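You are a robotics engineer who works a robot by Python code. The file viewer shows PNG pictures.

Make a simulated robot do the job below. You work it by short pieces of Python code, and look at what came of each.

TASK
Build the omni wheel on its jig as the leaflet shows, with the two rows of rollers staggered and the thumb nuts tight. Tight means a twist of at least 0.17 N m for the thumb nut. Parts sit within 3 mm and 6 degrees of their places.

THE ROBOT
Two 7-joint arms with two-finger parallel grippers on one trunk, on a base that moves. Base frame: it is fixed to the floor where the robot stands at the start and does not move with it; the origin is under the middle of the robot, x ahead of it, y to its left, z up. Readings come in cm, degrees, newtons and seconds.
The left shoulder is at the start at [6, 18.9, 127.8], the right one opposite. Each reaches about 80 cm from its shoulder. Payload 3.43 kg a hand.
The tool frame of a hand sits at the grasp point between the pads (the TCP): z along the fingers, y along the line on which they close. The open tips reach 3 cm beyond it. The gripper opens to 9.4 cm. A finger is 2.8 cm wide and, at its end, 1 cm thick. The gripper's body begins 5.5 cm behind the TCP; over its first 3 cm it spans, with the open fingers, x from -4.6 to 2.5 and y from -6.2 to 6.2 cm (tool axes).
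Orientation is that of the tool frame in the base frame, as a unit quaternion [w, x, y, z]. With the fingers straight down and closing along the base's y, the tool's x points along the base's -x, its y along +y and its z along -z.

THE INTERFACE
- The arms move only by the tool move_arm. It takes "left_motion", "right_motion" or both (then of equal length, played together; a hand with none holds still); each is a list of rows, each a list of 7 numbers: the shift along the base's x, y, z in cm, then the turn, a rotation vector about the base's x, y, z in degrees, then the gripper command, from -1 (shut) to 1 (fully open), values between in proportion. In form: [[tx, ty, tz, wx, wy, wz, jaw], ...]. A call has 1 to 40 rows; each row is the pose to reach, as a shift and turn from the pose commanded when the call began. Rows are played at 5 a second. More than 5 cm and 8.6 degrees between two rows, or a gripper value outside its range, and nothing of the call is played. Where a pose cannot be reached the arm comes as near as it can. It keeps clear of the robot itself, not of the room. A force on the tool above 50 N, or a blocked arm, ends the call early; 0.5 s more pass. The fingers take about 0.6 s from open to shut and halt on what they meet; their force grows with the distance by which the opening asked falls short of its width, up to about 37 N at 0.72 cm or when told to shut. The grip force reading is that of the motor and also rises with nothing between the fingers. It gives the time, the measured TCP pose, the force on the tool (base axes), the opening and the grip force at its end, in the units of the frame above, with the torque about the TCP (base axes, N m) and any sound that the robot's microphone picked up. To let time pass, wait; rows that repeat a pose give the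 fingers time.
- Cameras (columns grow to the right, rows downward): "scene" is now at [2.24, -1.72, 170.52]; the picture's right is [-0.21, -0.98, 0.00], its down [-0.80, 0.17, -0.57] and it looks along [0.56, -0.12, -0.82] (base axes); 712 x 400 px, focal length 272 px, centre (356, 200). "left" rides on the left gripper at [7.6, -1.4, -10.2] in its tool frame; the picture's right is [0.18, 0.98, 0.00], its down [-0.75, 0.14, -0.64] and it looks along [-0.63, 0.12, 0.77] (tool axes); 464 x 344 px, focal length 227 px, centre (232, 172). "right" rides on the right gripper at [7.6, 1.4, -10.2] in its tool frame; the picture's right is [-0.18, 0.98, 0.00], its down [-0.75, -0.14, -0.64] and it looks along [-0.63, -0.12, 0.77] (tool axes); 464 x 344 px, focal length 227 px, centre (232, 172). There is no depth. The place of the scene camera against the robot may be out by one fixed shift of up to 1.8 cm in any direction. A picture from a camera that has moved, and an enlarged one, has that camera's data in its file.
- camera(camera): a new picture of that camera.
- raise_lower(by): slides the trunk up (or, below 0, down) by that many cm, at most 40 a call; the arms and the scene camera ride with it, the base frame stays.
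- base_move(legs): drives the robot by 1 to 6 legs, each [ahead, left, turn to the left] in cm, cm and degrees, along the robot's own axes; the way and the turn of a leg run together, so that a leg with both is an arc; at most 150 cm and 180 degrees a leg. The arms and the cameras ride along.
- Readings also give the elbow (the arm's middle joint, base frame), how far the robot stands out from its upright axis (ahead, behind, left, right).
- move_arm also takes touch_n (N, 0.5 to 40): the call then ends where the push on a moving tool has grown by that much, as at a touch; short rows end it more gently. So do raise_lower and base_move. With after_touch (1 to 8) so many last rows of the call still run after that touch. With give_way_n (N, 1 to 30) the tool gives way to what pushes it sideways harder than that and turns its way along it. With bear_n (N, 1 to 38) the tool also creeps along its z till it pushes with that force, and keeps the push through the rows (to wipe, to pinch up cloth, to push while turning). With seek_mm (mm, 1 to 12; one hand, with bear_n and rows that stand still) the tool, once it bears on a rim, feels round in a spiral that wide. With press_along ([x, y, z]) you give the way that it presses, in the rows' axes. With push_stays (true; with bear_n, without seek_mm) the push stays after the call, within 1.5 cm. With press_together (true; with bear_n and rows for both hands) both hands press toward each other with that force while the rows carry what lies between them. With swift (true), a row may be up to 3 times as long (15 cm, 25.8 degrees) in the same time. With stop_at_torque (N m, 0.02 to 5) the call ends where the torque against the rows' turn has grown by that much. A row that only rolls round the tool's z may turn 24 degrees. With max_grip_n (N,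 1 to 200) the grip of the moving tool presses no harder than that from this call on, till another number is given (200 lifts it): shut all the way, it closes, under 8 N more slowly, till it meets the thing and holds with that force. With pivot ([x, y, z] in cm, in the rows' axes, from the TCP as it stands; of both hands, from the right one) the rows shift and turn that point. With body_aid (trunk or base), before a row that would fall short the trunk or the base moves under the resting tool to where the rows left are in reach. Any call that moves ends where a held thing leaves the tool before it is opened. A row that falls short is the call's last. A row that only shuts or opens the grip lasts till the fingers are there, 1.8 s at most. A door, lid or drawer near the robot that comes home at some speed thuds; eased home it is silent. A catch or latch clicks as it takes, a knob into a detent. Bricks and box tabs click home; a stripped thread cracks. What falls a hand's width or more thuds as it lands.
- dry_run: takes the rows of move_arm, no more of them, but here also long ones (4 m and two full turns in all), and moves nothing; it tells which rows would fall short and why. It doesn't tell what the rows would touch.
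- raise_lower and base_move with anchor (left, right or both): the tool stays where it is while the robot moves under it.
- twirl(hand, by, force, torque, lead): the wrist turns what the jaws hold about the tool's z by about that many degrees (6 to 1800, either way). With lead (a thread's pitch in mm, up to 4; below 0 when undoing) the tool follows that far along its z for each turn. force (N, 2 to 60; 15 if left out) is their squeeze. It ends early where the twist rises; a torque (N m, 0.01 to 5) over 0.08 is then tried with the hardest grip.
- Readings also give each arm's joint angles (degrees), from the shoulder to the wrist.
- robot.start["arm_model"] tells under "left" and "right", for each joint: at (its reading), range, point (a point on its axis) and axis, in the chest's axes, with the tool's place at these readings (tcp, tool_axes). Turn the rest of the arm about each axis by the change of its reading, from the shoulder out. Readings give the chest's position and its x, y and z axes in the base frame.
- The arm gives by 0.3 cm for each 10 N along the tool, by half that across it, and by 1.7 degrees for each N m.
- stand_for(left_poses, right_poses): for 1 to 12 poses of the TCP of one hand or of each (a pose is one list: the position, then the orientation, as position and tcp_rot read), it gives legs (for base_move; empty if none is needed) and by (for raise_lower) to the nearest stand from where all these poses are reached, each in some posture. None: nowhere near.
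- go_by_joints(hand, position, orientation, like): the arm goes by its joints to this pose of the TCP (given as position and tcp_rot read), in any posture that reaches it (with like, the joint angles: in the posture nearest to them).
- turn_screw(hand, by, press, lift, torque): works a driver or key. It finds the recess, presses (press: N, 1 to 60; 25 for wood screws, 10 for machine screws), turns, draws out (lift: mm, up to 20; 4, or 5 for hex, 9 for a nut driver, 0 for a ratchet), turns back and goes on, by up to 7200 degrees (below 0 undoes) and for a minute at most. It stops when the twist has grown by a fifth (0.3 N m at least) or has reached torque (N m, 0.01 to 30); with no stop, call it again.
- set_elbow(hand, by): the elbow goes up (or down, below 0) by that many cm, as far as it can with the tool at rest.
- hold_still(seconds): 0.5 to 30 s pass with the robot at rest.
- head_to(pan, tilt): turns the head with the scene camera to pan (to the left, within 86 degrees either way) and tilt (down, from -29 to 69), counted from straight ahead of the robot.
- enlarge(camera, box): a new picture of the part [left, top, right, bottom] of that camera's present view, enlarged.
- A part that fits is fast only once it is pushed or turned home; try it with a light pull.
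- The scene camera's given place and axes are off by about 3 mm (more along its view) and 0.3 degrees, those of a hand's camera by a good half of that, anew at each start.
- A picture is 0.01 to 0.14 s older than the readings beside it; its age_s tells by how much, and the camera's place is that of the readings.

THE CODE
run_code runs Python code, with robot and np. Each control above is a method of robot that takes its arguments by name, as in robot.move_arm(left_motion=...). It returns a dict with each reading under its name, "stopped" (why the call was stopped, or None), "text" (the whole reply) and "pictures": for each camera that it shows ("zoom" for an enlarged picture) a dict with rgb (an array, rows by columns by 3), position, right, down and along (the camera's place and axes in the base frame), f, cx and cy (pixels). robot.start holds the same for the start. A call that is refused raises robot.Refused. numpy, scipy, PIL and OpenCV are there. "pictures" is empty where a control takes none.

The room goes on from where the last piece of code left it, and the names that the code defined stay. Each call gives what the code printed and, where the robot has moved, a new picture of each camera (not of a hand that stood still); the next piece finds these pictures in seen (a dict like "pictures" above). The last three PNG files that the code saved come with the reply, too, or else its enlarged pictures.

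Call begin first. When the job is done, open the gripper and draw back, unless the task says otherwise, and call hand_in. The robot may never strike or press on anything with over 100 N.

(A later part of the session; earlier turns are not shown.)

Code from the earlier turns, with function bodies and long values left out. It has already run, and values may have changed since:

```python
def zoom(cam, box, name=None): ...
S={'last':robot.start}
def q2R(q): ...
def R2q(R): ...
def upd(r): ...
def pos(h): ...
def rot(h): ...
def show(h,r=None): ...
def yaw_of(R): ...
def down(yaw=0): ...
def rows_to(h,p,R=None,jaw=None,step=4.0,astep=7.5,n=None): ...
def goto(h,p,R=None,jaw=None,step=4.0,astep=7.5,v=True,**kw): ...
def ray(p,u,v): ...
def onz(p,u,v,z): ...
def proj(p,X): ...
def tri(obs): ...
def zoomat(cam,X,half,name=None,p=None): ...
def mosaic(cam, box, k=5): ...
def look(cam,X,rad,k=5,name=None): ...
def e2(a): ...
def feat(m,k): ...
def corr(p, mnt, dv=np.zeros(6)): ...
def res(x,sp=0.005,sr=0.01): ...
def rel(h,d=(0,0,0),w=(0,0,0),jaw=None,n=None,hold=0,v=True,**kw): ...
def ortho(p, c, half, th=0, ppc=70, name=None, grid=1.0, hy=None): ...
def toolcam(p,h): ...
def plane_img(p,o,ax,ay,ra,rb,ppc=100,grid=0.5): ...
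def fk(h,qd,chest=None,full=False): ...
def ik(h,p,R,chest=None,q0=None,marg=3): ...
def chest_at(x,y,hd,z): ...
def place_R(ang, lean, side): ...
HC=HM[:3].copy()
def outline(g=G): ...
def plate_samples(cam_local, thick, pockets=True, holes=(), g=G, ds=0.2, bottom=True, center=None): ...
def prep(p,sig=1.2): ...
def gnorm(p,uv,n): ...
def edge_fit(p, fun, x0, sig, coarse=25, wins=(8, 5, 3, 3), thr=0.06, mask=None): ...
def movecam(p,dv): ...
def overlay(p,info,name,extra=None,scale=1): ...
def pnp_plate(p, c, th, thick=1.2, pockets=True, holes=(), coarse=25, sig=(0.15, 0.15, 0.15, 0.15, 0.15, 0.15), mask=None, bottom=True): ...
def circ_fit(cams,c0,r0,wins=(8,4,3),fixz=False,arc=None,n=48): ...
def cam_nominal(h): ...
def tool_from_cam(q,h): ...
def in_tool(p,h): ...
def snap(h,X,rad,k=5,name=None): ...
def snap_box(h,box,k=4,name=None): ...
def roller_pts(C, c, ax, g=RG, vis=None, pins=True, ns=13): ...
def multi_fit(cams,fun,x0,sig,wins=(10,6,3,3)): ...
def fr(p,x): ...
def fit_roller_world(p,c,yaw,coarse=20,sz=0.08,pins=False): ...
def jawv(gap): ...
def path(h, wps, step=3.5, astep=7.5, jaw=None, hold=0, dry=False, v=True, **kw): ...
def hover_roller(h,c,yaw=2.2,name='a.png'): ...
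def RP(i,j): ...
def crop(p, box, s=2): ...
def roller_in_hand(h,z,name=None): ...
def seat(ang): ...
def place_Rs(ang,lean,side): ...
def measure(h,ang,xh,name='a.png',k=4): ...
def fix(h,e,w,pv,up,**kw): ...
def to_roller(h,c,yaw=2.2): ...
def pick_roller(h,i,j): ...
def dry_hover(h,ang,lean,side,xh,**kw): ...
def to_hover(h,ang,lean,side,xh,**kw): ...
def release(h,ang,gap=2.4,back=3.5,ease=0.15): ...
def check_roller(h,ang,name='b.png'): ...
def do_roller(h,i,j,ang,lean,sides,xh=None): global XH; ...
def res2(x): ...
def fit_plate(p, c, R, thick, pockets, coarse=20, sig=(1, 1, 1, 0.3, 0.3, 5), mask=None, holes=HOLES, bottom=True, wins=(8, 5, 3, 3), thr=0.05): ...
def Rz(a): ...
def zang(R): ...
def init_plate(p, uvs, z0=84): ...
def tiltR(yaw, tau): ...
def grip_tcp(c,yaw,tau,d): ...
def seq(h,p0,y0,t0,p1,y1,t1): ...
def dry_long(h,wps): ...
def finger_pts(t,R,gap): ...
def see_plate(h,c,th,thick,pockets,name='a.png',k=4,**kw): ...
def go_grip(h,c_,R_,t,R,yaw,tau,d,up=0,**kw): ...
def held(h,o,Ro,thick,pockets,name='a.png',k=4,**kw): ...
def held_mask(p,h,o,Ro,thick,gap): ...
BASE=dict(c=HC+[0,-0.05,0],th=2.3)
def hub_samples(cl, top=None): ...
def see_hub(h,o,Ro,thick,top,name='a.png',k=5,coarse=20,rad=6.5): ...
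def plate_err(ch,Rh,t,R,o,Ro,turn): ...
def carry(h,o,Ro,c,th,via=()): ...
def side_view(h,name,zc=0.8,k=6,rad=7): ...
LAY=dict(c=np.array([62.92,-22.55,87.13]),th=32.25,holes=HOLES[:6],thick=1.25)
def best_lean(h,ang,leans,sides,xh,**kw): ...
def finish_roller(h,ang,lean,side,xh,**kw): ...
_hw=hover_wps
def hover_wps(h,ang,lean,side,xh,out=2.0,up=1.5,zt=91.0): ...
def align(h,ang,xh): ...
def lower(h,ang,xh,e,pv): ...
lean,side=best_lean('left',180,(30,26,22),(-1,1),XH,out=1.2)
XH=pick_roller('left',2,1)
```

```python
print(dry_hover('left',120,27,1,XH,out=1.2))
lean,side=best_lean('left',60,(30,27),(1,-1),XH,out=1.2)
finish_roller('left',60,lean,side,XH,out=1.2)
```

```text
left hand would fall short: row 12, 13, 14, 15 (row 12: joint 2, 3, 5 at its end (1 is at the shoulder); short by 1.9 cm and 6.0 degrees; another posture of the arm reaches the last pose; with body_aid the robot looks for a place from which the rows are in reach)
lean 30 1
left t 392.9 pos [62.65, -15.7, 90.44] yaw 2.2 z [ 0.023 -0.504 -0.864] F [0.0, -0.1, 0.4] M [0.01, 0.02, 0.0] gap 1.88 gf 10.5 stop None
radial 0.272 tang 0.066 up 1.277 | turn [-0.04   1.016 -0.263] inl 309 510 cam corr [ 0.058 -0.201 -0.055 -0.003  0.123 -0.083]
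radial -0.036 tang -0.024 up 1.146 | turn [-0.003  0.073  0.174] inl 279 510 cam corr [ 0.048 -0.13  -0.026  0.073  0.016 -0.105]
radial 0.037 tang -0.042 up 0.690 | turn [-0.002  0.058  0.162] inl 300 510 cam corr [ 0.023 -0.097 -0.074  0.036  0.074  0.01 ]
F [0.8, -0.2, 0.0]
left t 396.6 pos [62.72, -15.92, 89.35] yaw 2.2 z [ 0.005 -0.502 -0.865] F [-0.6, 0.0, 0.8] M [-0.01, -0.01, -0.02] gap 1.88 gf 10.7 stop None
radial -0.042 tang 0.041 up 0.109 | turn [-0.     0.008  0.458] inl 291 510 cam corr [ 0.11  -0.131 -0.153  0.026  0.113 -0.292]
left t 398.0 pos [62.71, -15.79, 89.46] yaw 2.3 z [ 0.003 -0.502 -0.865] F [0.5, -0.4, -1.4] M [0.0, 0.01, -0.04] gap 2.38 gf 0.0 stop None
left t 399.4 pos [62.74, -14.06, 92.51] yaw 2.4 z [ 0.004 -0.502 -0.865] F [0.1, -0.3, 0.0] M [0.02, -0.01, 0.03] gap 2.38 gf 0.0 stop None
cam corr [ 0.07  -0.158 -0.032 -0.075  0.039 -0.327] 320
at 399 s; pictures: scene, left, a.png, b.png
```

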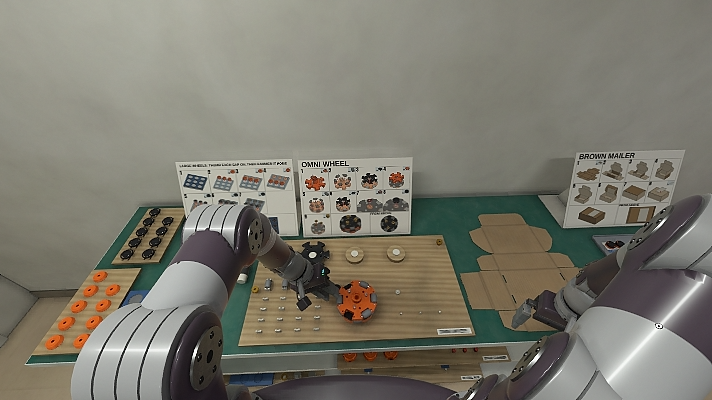

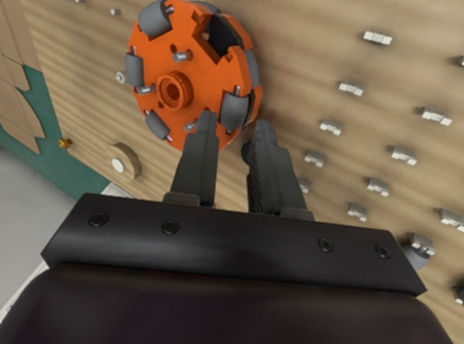

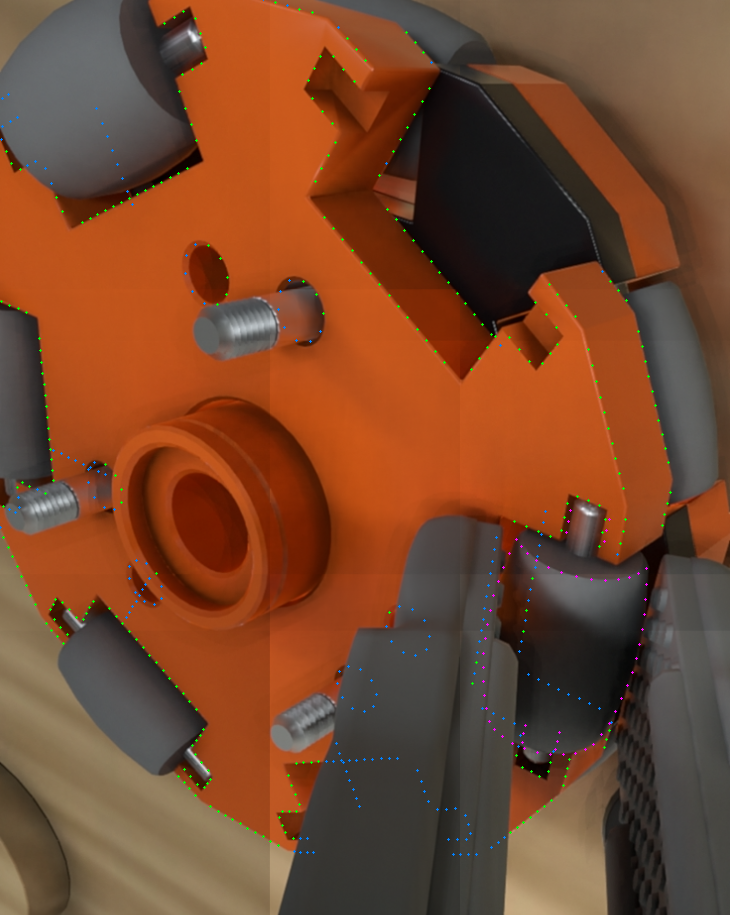

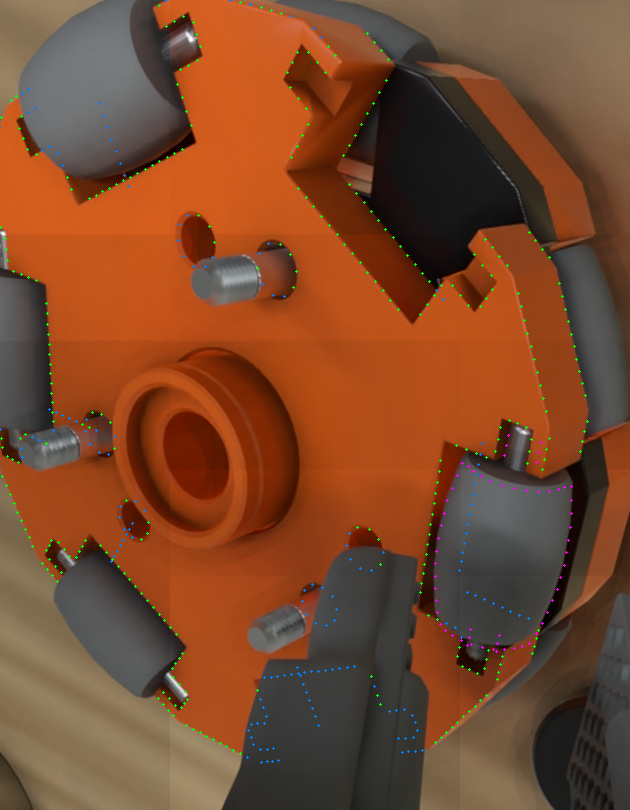

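```python
to_roller('left',[62,-12])
r=upd(robot.base_move(legs=[[-0.6,16,0]]));print(r['robot x, y, heading'],r['stopped'],r['stands out']);show('left')
XH=pick_roller('left',2,3)
lean,side=best_lean('left',0,(35,32,29,26),(1,-1),XH,out=1.0)
finish_roller('left',0,lean-1,side,XH,out=1.0)
```

```text
[22.32, -5.61, -0.3] None [43.6, 24.8, 26.5, 48.4]
left t 402.8 pos [61.4, 3.95, 93.64] yaw 2.1 z [-0.002  0.004 -1.   ] F [0.8, 0.1, 1.0] M [0.0, -0.01, -0.03] gap 2.38 gf 0.1 stop None
roller [70.033  6.78  83.004  2.402] inl 41 48 move [ 0.041 -0.33  -2.53 ] dyaw 0.16
roller in tool [0.089 0.014 2.655] read z 2.719999999999999 41
left t 411.2 pos [70.3, 6.63, 94.35] yaw 2.2 z [ 0.004 -0.004 -1.   ] F [0.2, 0.5, -0.2] M [0.01, 0.01, 0.0] gap 1.9 gf 10.8 stop None
in hand [ 0.117 -0.034  2.681  0.422  0.478] inl 28 44
Traceback (most recent call last):
  File "code71", line 4, in <module>
    lean,side=best_lean('left',0,(35,32,29,26),(1,-1),XH,out=1.0)
              ~~~~~~~~~^^^^^^^^^^^^^^^^^^^^^^^^^^^^^^^^^^^^^^^^^^
  File "code65", line 7, in best_lean
    raise RuntimeError(d)
RuntimeError: left hand would fall short: row 17, 18, 19, 20, 21, 22, 23, 24 (row 17: joint 6 at its end (1 is at the shoulder); short by 0.4 cm and 1.0 degrees; another posture of the arm reaches the last pose; with body_aid the robot looks for a place from which the rows are in reach)
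at 411 s; pictures: scene, right, left, c.png
```

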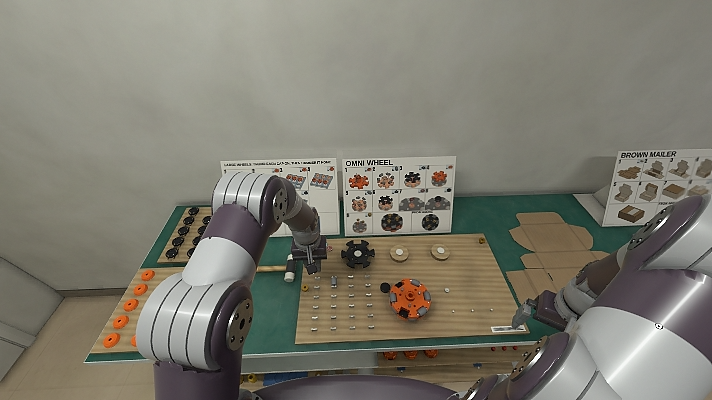

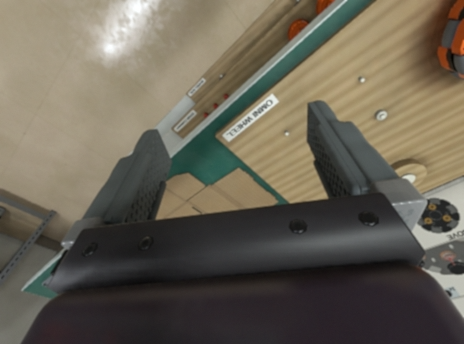

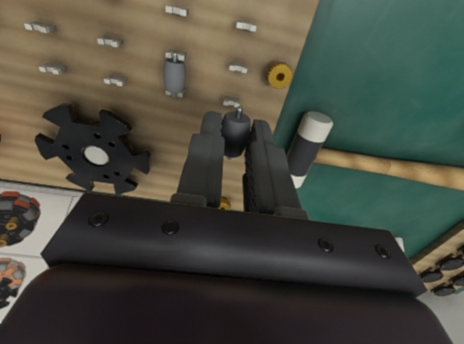

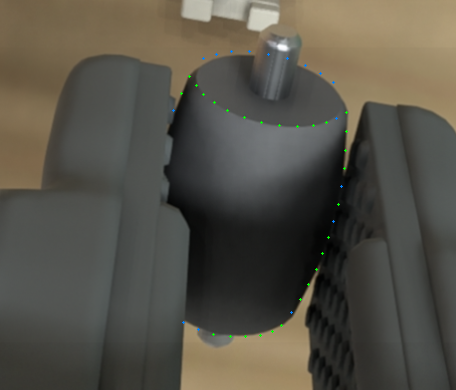

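```python
print(S['last']['chest position'])
for by in(-22,-14,-6,2):
    row=[]
    for cz in(120,126,132):
        best=0
        for lean in(35,32,29,26,23,20):
            w,a,b=hover_wps('left',0,lean,1,XH,out=1.0)
            if all(ik('left',p_,R_,chest_at(22.7,by,-0.3,cz),q0=[0,60,20,60,0,40,-40],marg=1.5)[0]<0.05 for p_,R_ in(w[-2],b)): best=lean;break
        row.append(best)
    print(by,row)
```

```text
[22.71, -5.78, 121.43]
-22 [0, 23, 26]
-14 [0, 20, 23]
-6 [0, 0, 0]
2 [0, 0, 0]
at 411 s; pictures: none, as the robot has not moved
```

```python
for by in(-38,-30,-22):
    row=[]
    for cz in(130,134,138):
        best=0
        for lean in(32,30,28,26,24,22):
            w,a,b=hover_wps('left',0,lean,1,XH,out=1.0)
            if all(ik('left',p_,R_,chest_at(23.3,by,-0.3,cz),q0=[0,60,20,60,0,40,-40],marg=1.5)[0]<0.05 for p_,R_ in(w[-2],b)): best=lean;break
        row.append(best)
    print(by,row)
```

```text
-38 [26, 26, 26]
-30 [26, 26, 26]
-22 [26, 26, 26]
at 411 s; pictures: none, as the robot has not moved
```

```python
for lean in(32,28,25):
    for side in(1,-1): print(lean,side,dry_hover('left',120,lean,side,XH,out=1.0)[:170])
```

```text
32 1 every row is in reach
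32 -1 every row is in reach
28 1 every row is in reach
28 -1 every row is in reach
25 1 every row is in reach
25 -1 every row is in reach
at 411 s; pictures: scene
```

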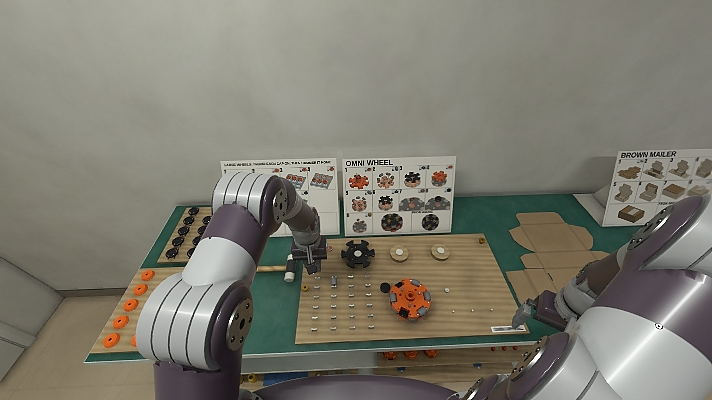

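```python
finish_roller('left',120,32,1,XH,out=1.0);print(S['last']['left_joint angles'])
```

```text
left t 414.8 pos [56.98, -19.26, 90.84] yaw 62.0 z [ 0.463 -0.249 -0.85 ] F [-0.2, -0.2, 1.0] M [-0.01, 0.0, -0.02] gap 1.9 gf 10.8 stop None
radial 0.128 tang -0.034 up 1.608 | turn [-0.391  0.206  0.75 ] inl 266 510 cam corr [ 0.008  0.037 -0.117  0.017  0.103 -0.305]
radial 0.075 tang 0.098 up 1.238 | turn [-0.053  0.028 -0.16 ] inl 268 510 cam corr [ 0.014 -0.034 -0.184 -0.033  0.08  -0.325]
radial -0.098 tang 0.037 up 0.592 | turn [-0.032  0.017 -0.148] inl 273 510 cam corr [ 0.06   0.013  0.016 -0.07   0.014 -0.388]
radial 0.041 tang -0.026 up 0.547 | turn [-0.025  0.013 -0.136] inl 294 510 cam corr [ 0.066 -0.043  0.002 -0.099  0.018 -0.423]
F [0.2, 1.2, -0.5]
left t 419.9 pos [57.02, -19.31, 89.53] yaw 63.1 z [ 0.465 -0.248 -0.85 ] F [0.2, 0.5, 0.0] M [0.0, 0.0, 0.0] gap 1.9 gf 11.1 stop None
radial 0.034 tang 0.028 up 0.276 | turn [-0.026  0.014 -0.137] inl 270 510 cam corr [ 0.074 -0.013 -0.191 -0.091  0.044 -0.406]
left t 421.3 pos [56.78, -19.39, 89.41] yaw 63.1 z [ 0.465 -0.248 -0.85 ] F [0.2, 0.4, 0.2] M [-0.03, 0.02, -0.01] gap 2.38 gf 0.0 stop None
left t 422.7 pos [55.2, -18.59, 92.54] yaw 63.1 z [ 0.465 -0.248 -0.85 ] F [-1.0, 0.1, 0.1] M [-0.02, -0.02, 0.03] gap 2.38 gf 0.1 stop None
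cam corr [ 0.025  0.103 -0.087 -0.062 -0.029 -0.345] 277
[-57.0, 27.0, 50.1, 93.2, 39.7, -23.9, 79.3]
at 423 s; pictures: scene, left, a.png, b.png
```

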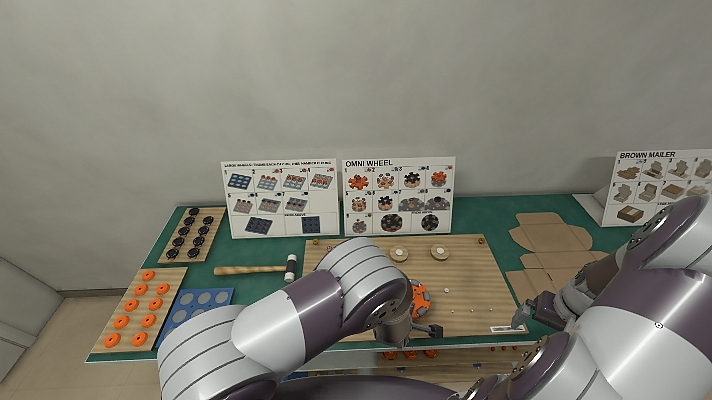

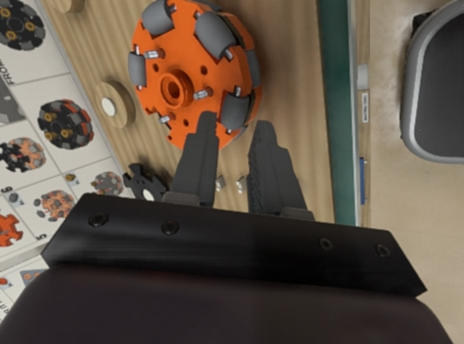

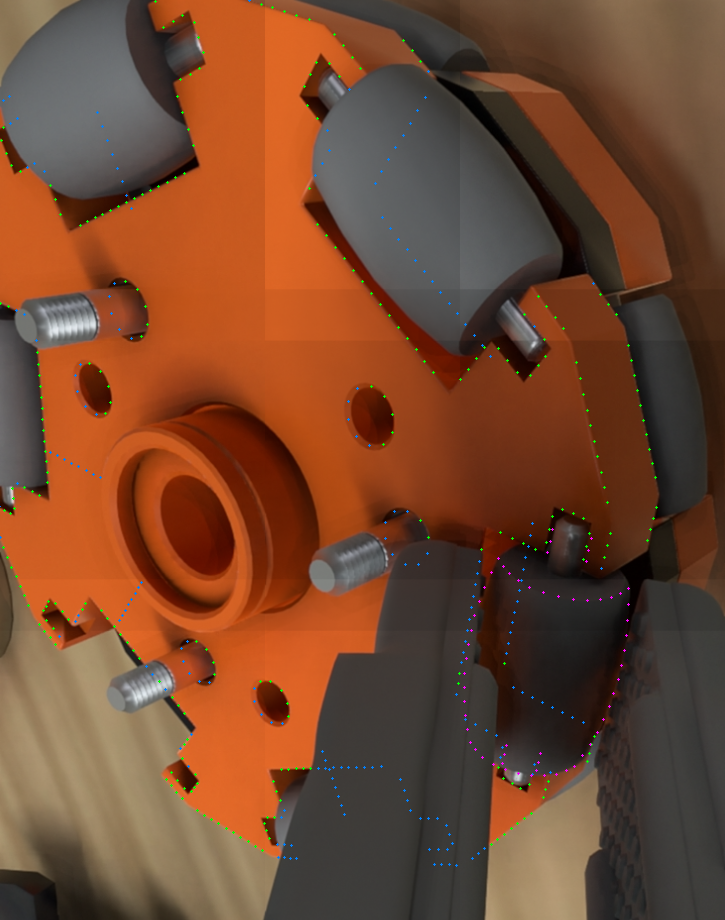

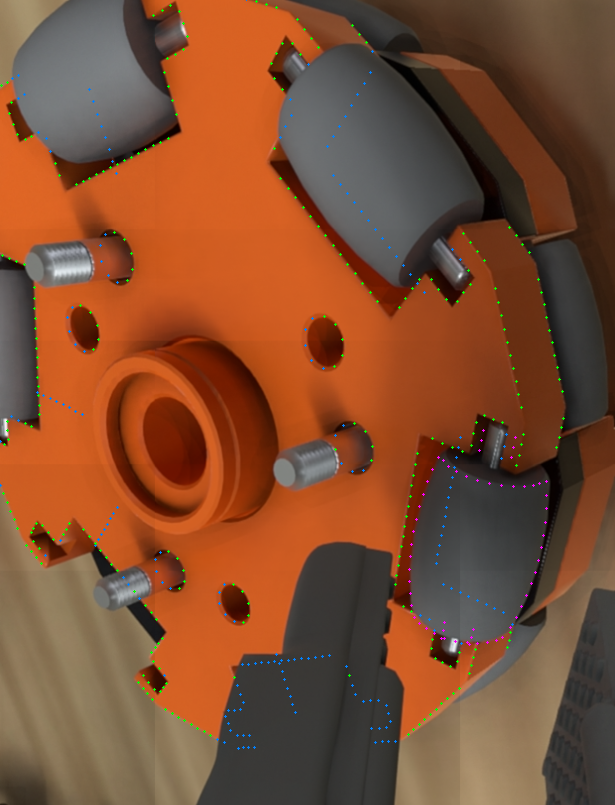

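```python
to_roller('left',[66,6]);print(S['last']['left_joint angles'])
r=upd(robot.base_move(legs=[[0.7,-16,0]]));print(r['robot x, y, heading'],r['stopped'],r['stands out']);show('left')
XH=pick_roller('left',2,2)
upd(robot.raise_lower(by=131-S['last']['chest position'][2],anchor='left'))
lean,side=best_lean('left',0,(28,27,26,25,24,23),(1,),XH,out=0.8)
```

```text
[-9.8, 28.6, 41.7, 85.5, 0.3, 24.4, 12.3]
[23.42, -21.1, -0.2] None [48.3, 25.2, 26.6, 48.3]
left t 427.7 pos [66.63, -9.8, 93.48] yaw 2.5 z [-0.006  0.002 -1.   ] F [1.0, 1.0, 0.1] M [0.0, -0.02, 0.01] gap 2.38 gf 0.1 stop None
roller [70.255  1.101 83.082  2.472] inl 43 48 move [ 0.059 -0.171 -2.435] dyaw 0.39
roller in tool [ 0.071 -0.063  2.675] read z 2.739999999999995 42
left t 436.8 pos [70.5, 1.27, 94.07] yaw 2.4 z [-0.     0.006 -1.   ] F [0.9, 0.3, -0.4] M [-0.02, -0.01, 0.0] gap 1.85 gf 10.6 stop None
in hand [ 0.133 -0.044  2.699  0.316 -0.001] inl 29 44
lean 27 1
at 439 s; pictures: scene, right, left, c.png
```

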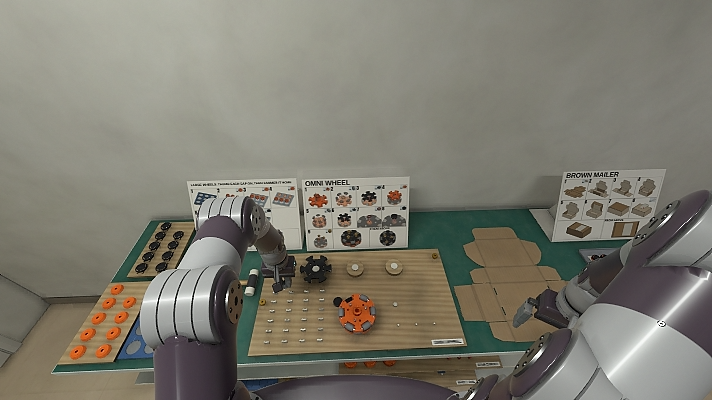

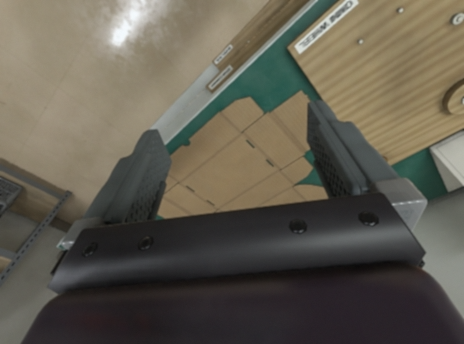

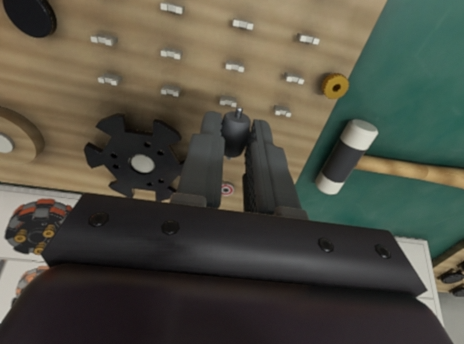

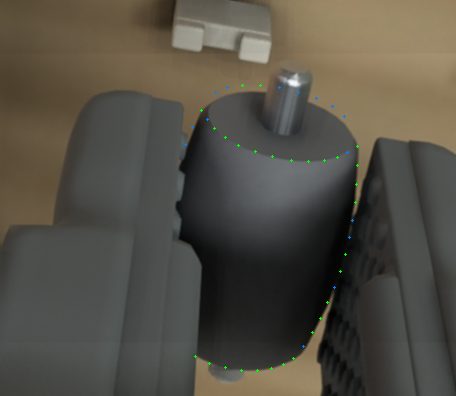

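```python
LAY['th']=32.55
to_hover('left',0,26,1,XH,out=0.8)
e,w,pv=align('left',0,XH)
ok,e,w,pv=lower('left',0,XH,e,pv);print(ok)
```

```text
left t 442.8 pos [68.59, -19.02, 90.78] yaw -57.1 z [-0.372 -0.235 -0.898] F [-0.4, 0.7, -0.6] M [-0.05, 0.03, 0.02] gap 1.85 gf 10.1 stop None
radial 0.200 tang 0.048 up 1.391 | turn [-0.186 -0.119  0.115] inl 287 510 cam corr [-0.047 -0.202 -0.144  0.1    0.055 -0.092]
radial -0.009 tang -0.109 up 1.196 | turn [-0.182 -0.116  0.132] inl 285 510 cam corr [ 0.    -0.071 -0.032  0.097  0.075 -0.066]
radial -0.062 tang 0.059 up 0.771 | turn [-0.435 -0.277 -0.069] inl 203 510 cam corr [-0.178 -0.311  0.068  0.822 -0.601  0.156]
radial 0.021 tang -0.015 up 0.425 | turn [-0.17  -0.109 -0.195] inl 292 510 cam corr [-0.195 -0.231 -0.091  0.069  0.062  0.273]
F [0.0, -0.4, -0.2]
left t 447.9 pos [68.47, -19.18, 89.51] yaw -57.2 z [-0.373 -0.232 -0.899] F [0.0, 0.2, -0.1] M [0.0, 0.05, -0.01] gap 1.85 gf 10.2 stop None
radial -0.002 tang 0.024 up 0.244 | turn [-0.191 -0.122  0.27 ] inl 274 510 cam corr [-0.053 -0.155 -0.082  0.107  0.066 -0.315]
True
at 448 s; pictures: scene, left, a.png
```

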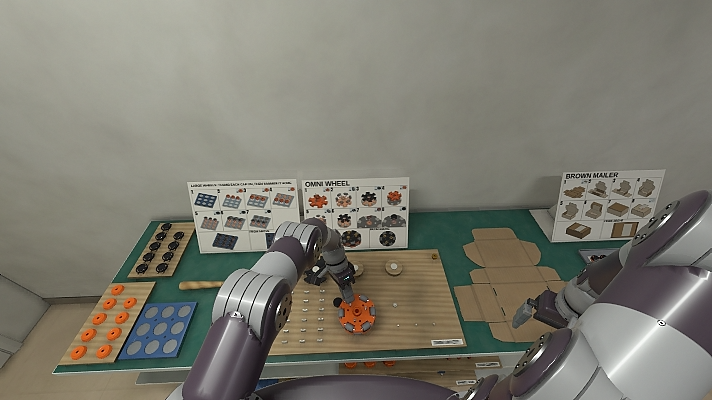

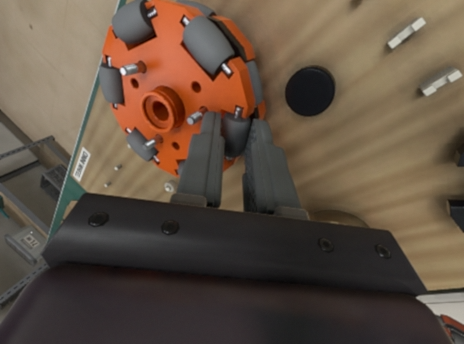

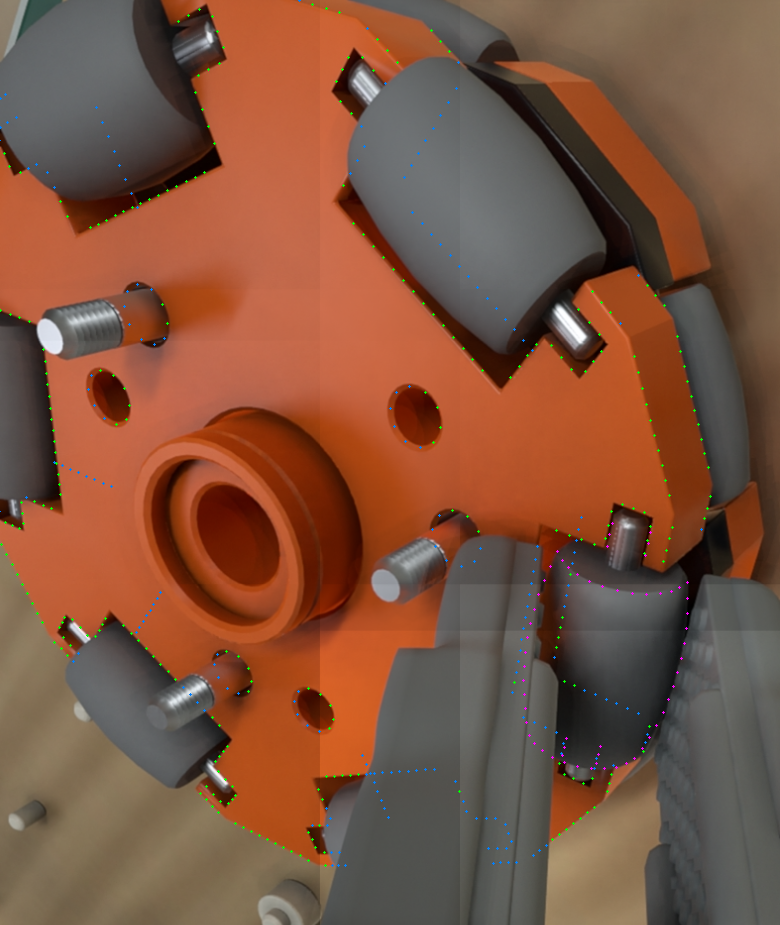

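```python
release('left',0,ease=0.2,back=2.2)
rel('left',[0,0,3],v=False)
path('left',[([66,-20,97],tiltR(-30,0)),([62,-22.5,97],down(0))],jaw=1.0,hold=2)
upd(robot.raise_lower(by=-10,anchor='left'))
p=snap('left',LAY['c'],7,5);q,x_,info=pnp_plate(p,LAY['c'],LAY['th'],1.25,holes=LAY['holes']);print(x_)
overlay(p,info,'a.png',np.vstack([proj(q,roller_pts(np.array(q['position']),seat(a),e2(LAY['th']+a+90))[0]) for a in range(0,360,60)]))
path('left',[([79,-6.7,95],down(0))],hold=2)
B1=snap('left',[81,-6.7,84],7.5,5,'b.png')
```

```text
left t 449.3 pos [68.56, -19.09, 89.59] yaw -57.0 z [-0.372 -0.232 -0.899] F [-0.6, -0.6, 0.4] M [0.01, -0.01, -0.01] gap 2.36 gf 0.1 stop None
left t 450.6 pos [69.41, -18.62, 91.64] yaw -57.2 z [-0.371 -0.233 -0.899] F [0.3, -0.1, -0.1] M [0.0, 0.02, -0.01] gap 2.36 gf 0.1 stop None
left t 453.6 pos [62.33, -22.5, 97.05] yaw -0.3 z [ 0.006 -0.    -1.   ] F [-0.1, -0.2, -0.6] M [0.01, 0.0, 0.0] gap 9.38 gf 0.0 stop None
[-0.062 -0.004 -0.077 -0.074  0.063 -0.147]
left t 458.0 pos [79.0, -6.64, 95.17] yaw 0.1 z [ 0.  0. -1.] F [0.0, 0.2, -0.2] M [-0.02, -0.01, 0.01] gap 9.38 gf 0.1 stop None
at 458 s; pictures: scene, right, left, a.png, b.png
```

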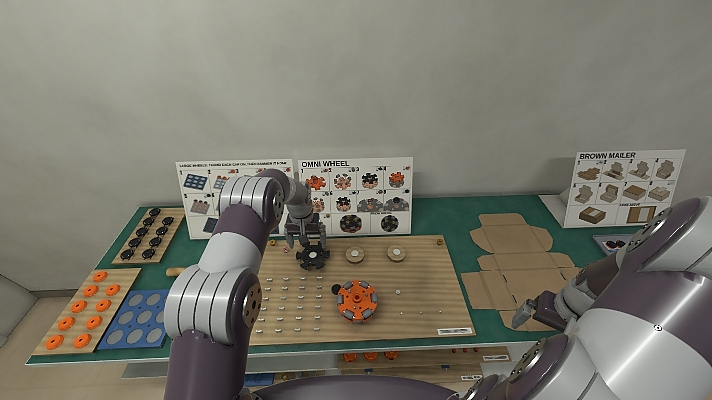

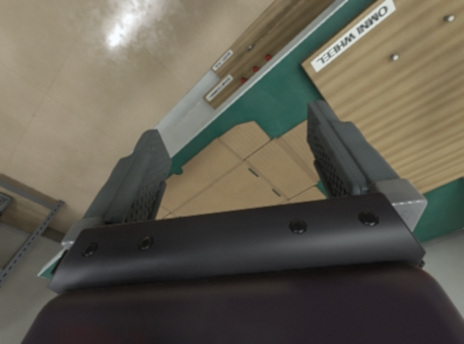

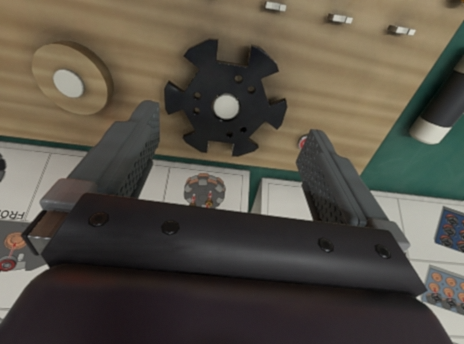

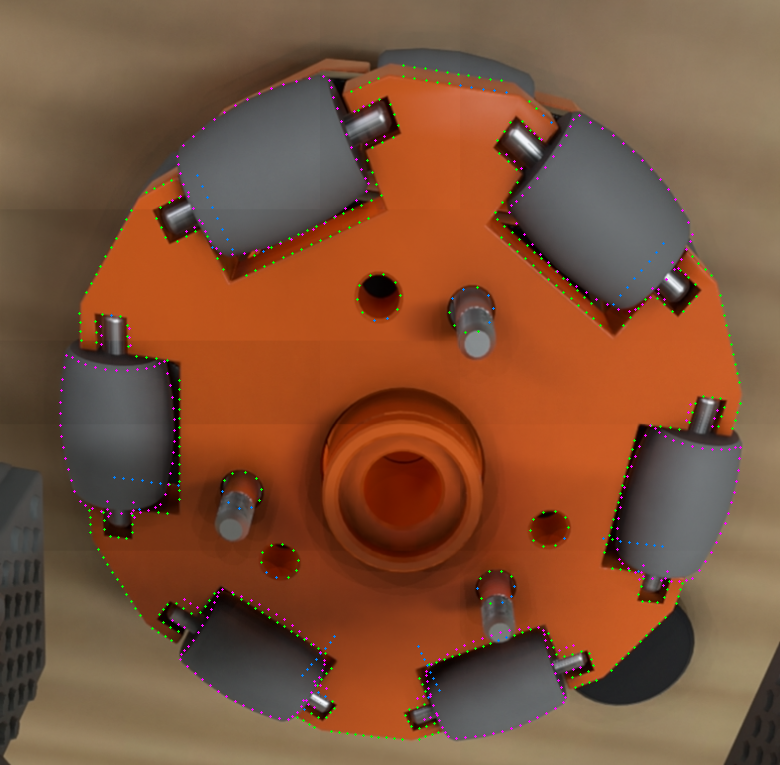

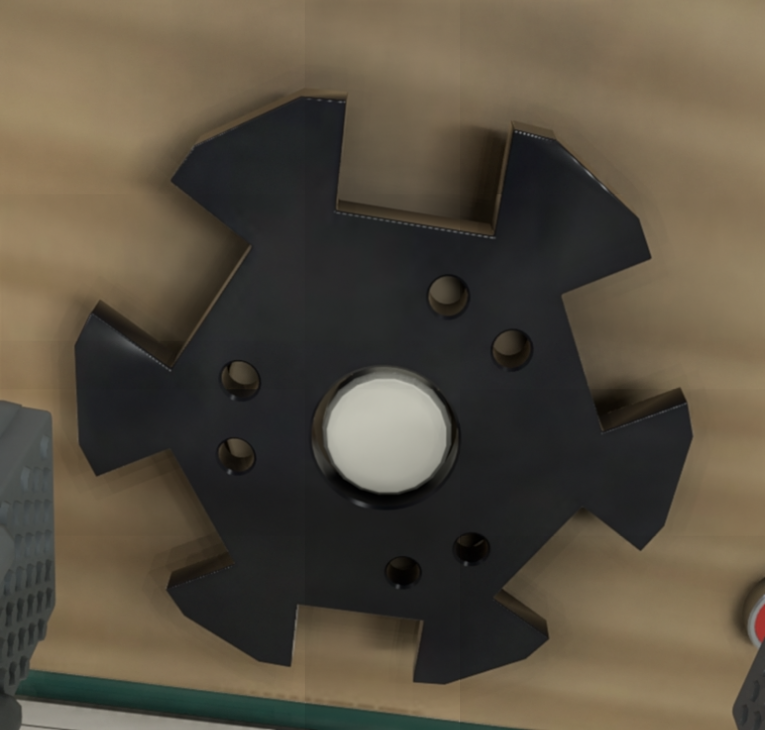

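```python
c,th=init_plate(B1,[(448,296),(511,349),(471,549),(403,572),(236,456),(240,380)]);print(c,th)
c_,R_,info=fit_plate(B1,c,Rz(th),0.75,False);print(c_,zang(R_),info['inl'],info['N'])
PB1=(c_,zang(R_));dl=32.6-PB1[1]
for yaw in(PB1[1]-150,PB1[1]+150,PB1[1]-210,PB1[1]-90):
    g,R=grip_tcp(PB1[0],yaw,30,0.85);pl,R2=grip_tcp(HC+[0,0,3.3],yaw+dl,30,0.85)
    w=[(np.array([68,-5,97.]),down(0))]+seq('left',[68,-5,97],0,0,[68,-5,97],yaw,0)+seq('left',[68,-5,97],yaw,0,g+[0,0,5],yaw,30)+[(g,R),(g+[0,0,8],R),(pl+[0,0,3],R2),(pl,R2)]
    print(yaw,len(w),dry_long('left',w)[:200])
```

```text
[80.897 -6.908 84.16 ] 2.3736344884453047
[80.927 -6.9   84.095] 2.1265320838921364 380 449
-147.87346791610787 13 every row is in reach
152.12653208389213 14 every row is in reach
-207.87346791610787 16 every row is in reach
-87.87346791610787 11 left hand would fall short: row 7, 8, 9, 10, 11 (row 7: joint 6 at its end (1 is at the shoulder); short by 1.8 cm and 4.0 degrees; no clear posture reaches the last pose from here; it does with the b
at 458 s; pictures: scene
```

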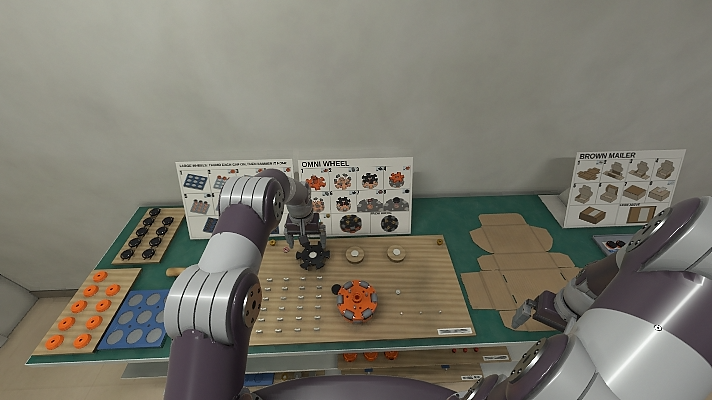

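```python
yaw=-147.9;g,R=grip_tcp(PB1[0],yaw,30,0.85)
path('left',[([68,-3,97],down(0))]+seq('left',[68,-3,97],0,0,[68,-3,97],yaw,0),v=False)
path('left',seq('left',[68,-3,97],yaw,0,g+[0,0,6],yaw,30)+[(g+[0,0,2.2],R)],hold=2)
print(S['last']['left_joint angles'])
c_,R_,t,R,p=see_plate('left',*PB1,0.75,False,None)
go_grip('left',c_,R_,t,R,yaw,30,0.85,up=0.9,touch_n=4)
c_,R_,t,R,p=see_plate('left',c_,R_,0.75,False,None)
go_grip('left',c_,R_,t,R,yaw,30,0.85,touch_n=4)
c_,R_,t,R,p=see_plate('left',c_,R_,0.75,False)
g,_=grip_tcp(c_,yaw,30,0.85);print(g-t)
```

```text
left t 466.1 pos [80.29, -7.26, 88.86] yaw -147.8 z [ 0.421  0.263 -0.868] F [-1.0, 0.8, -0.5] M [0.03, -0.01, 0.0] gap 9.38 gf 0.0 stop None
[-12.5, 43.2, 52.2, 53.1, -66.7, 22.4, -73.9]
plate [80.835 -6.896 84.113] th 2.09 n [-0.002  0.003  1.   ] inl 339 433
move [-0.106 -0.104 -2.434] turn [ 0.233 -0.059 -0.236]
left t 467.5 pos [80.12, -7.29, 87.44] yaw -148.2 z [ 0.423  0.269 -0.865] F [0.2, 0.4, -0.2] M [0.01, 0.02, 0.02] gap 9.38 gf 0.1 stop None
plate [80.747 -6.894 83.945] th 2.09 n [-0.004  0.003  1.   ] inl 323 433
move [ 0.017 -0.058 -0.893] turn [-0.322 -0.08   0.243]
left t 469.0 pos [80.29, -7.41, 86.47] yaw -148.1 z [ 0.427  0.263 -0.865] F [0.0, 0.4, -0.4] M [0.01, 0.03, -0.06] gap 9.38 gf 0.0 stop None
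plate [80.775 -6.916 84.013] th 2.05 n [-0.004  0.004  1.   ] inl 314 433
[-0.094  0.003  0.013]
at 469 s; pictures: scene, left, a.png
```

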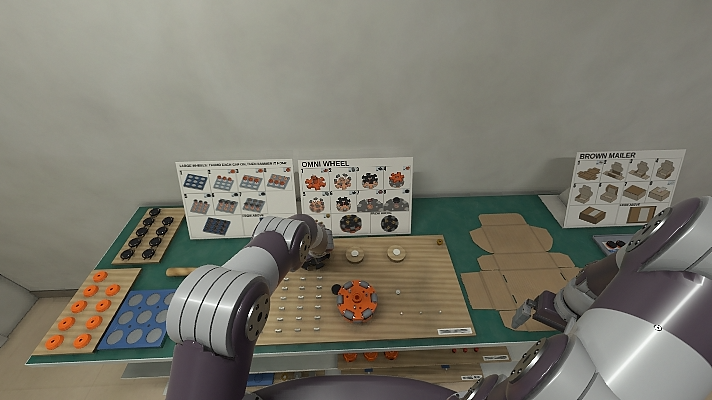

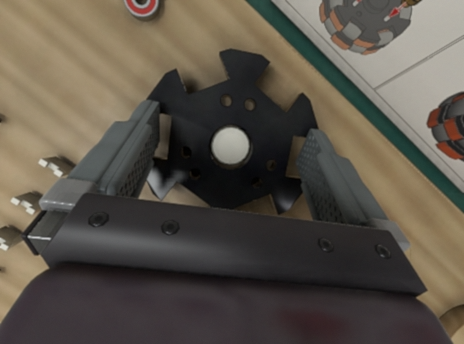

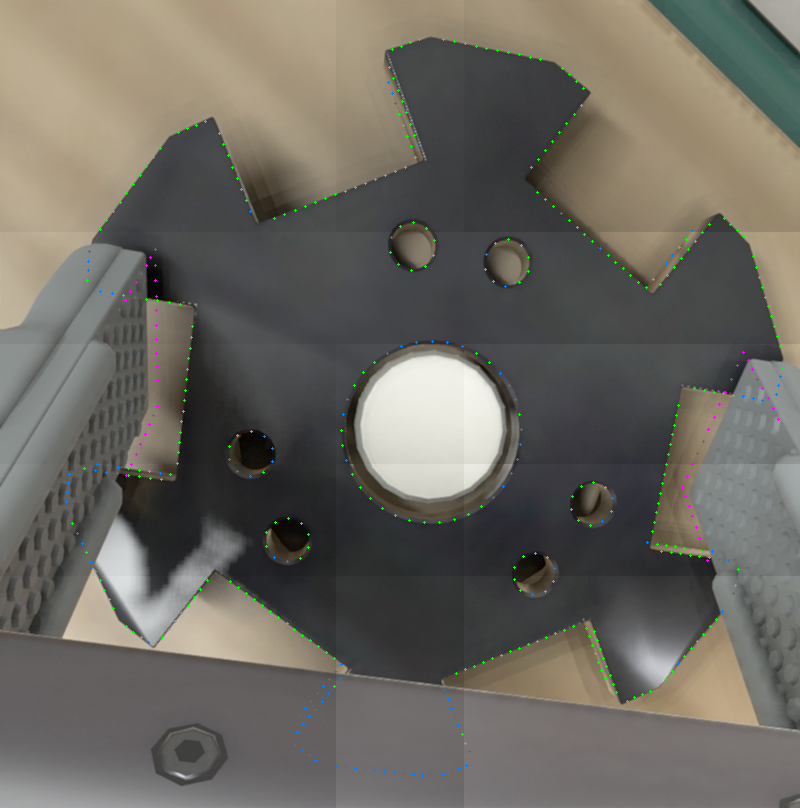

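```python
rel('left',jaw=jawv(8.6),hold=2,v=False)
rel('left',jaw=-1,hold=4,max_grip_n=30)
c0_,R0_,t,R,p=see_plate('left',c_,R_,0.75,False,None)
rel('left',[0,0,1.5],n=5,hold=1,touch_n=8)
rel('left',[0,0,6],n=4,hold=2)
o,Ro=held('left',R.inv().apply(c0_-t),R.inv()*R0_,0.75,False,None)
BASE['th']=2.5;BASE['c']=np.array([62.95,-22.5,85.13])
carry('left',o,Ro,BASE['c']+[0,0,5.0],BASE['th']+30,[BASE['c']+[0,0,6.3]])
TOP=(2.0,30,1.25,True)
ch,Rh,t,R,p=see_hub('left',o,Ro,0.75,TOP)
e,w,pv=plate_err(ch,Rh,t,R,o,Ro,30)
```

```text
left t 471.9 pos [80.29, -7.4, 86.48] yaw -147.6 z [ 0.42   0.271 -0.866] F [-0.3, 0.3, 0.0] M [-0.01, -0.01, 0.01] gap 8.02 gf 28.6 stop None
plate [80.803 -6.968 83.97 ] th 2.26 n [-0.005 -0.002  1.   ] inl 286 433
left t 473.3 pos [80.36, -7.29, 87.87] yaw -147.7 z [ 0.421  0.27  -0.866] F [0.3, 0.3, 0.9] M [-0.02, -0.02, 0.0] gap 8.02 gf 28.0 stop None
left t 474.6 pos [80.23, -7.29, 93.92] yaw -147.6 z [ 0.42   0.271 -0.866] F [-0.2, 0.0, -2.1] M [0.01, -0.03, 0.0] gap 8.02 gf 28.6 stop None
held [-0.684 -0.016  2.417] changed [ 0.118 -0.325  0.104] normal [ 0.002 -0.001  1.   ] inl 270 433
left t 477.4 pos [62.7, -23.19, 92.45] yaw -117.5 z [ 0.233  0.449 -0.863] F [0.3, 0.7, -0.5] M [-0.01, 0.01, -0.03] gap 8.02 gf 28.3 stop None
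hub corr [-0.024 -0.066  0.102 -0.032  0.361  0.17 ] inl 77 108 129
plate off [-0.017 -0.008  4.935] turn needed [-0.14   0.237  0.244]
at 477 s; pictures: scene, left, a.png
```

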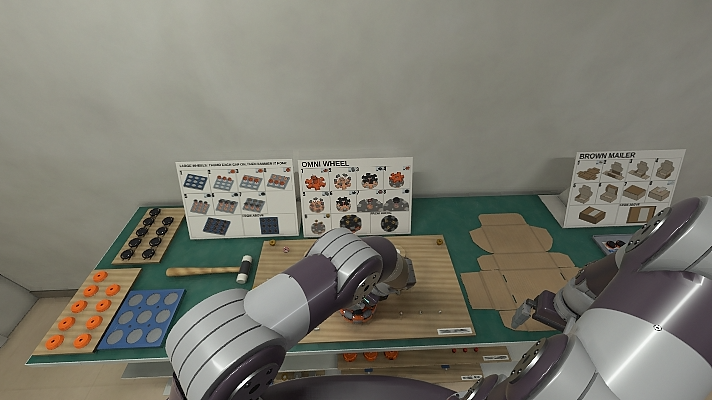

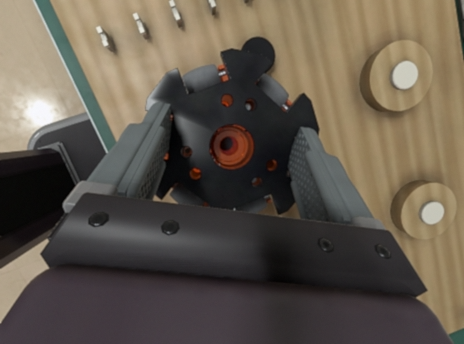

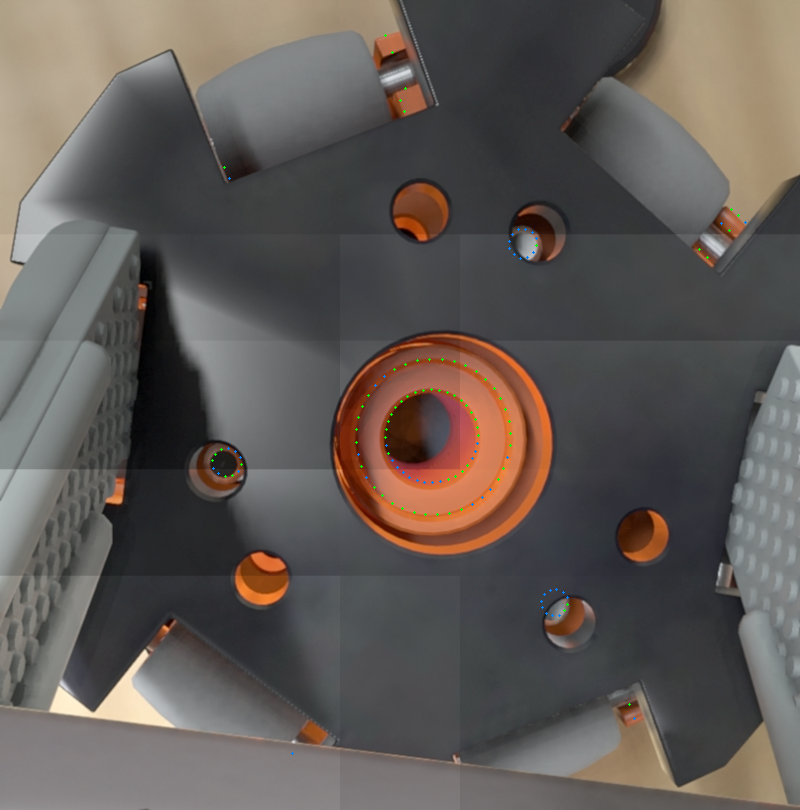

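```python
r=fix('left',e,w*0,pv,3.8,n=8,hold=1,touch_n=6)
ch,Rh,t,R,p=see_hub('left',o,Ro,0.75,TOP,name='a.png')
e,w,pv=plate_err(ch,Rh,t,R,o,Ro,30)
if not r['stopped']:
    r=fix('left',e,w*0,pv,3.1,n=7,hold=1,touch_n=3.5)
    ch,Rh,t,R,p=see_hub('left',o,Ro,0.75,TOP,name='b.png')
    e,w,pv=plate_err(ch,Rh,t,R,o,Ro,30)
```

```text
left t 479.4 pos [62.63, -23.12, 91.35] yaw -117.6 z [ 0.235  0.447 -0.863] F [-0.3, -0.2, -0.4] M [0.02, 0.04, 0.02] gap 8.02 gf 28.3 stop None
hub corr [-0.086  0.036 -0.055 -0.01   0.026 -0.199] inl 93 107 124
plate off [0.035 0.029 3.732] turn needed [-0.136  0.165 -0.015]
left t 481.4 pos [62.68, -23.26, 90.93] yaw -117.6 z [ 0.235  0.447 -0.863] F [0.4, 0.4, 0.8] M [0.06, 0.0, 0.0] gap 8.02 gf 28.4 stop stopped in row 8 (left hand): the force on the tool changed by as much as was asked; the commanded pose now lies on the row's line, as far along as the tool got
hub corr [-0.012  0.022  0.051 -0.011  0.035 -0.074] inl 87 101 122
plate off [0.005 0.043 3.403] turn needed [-0.254  0.179  0.092]
at 481 s; pictures: scene, left, a.png, b.png
```

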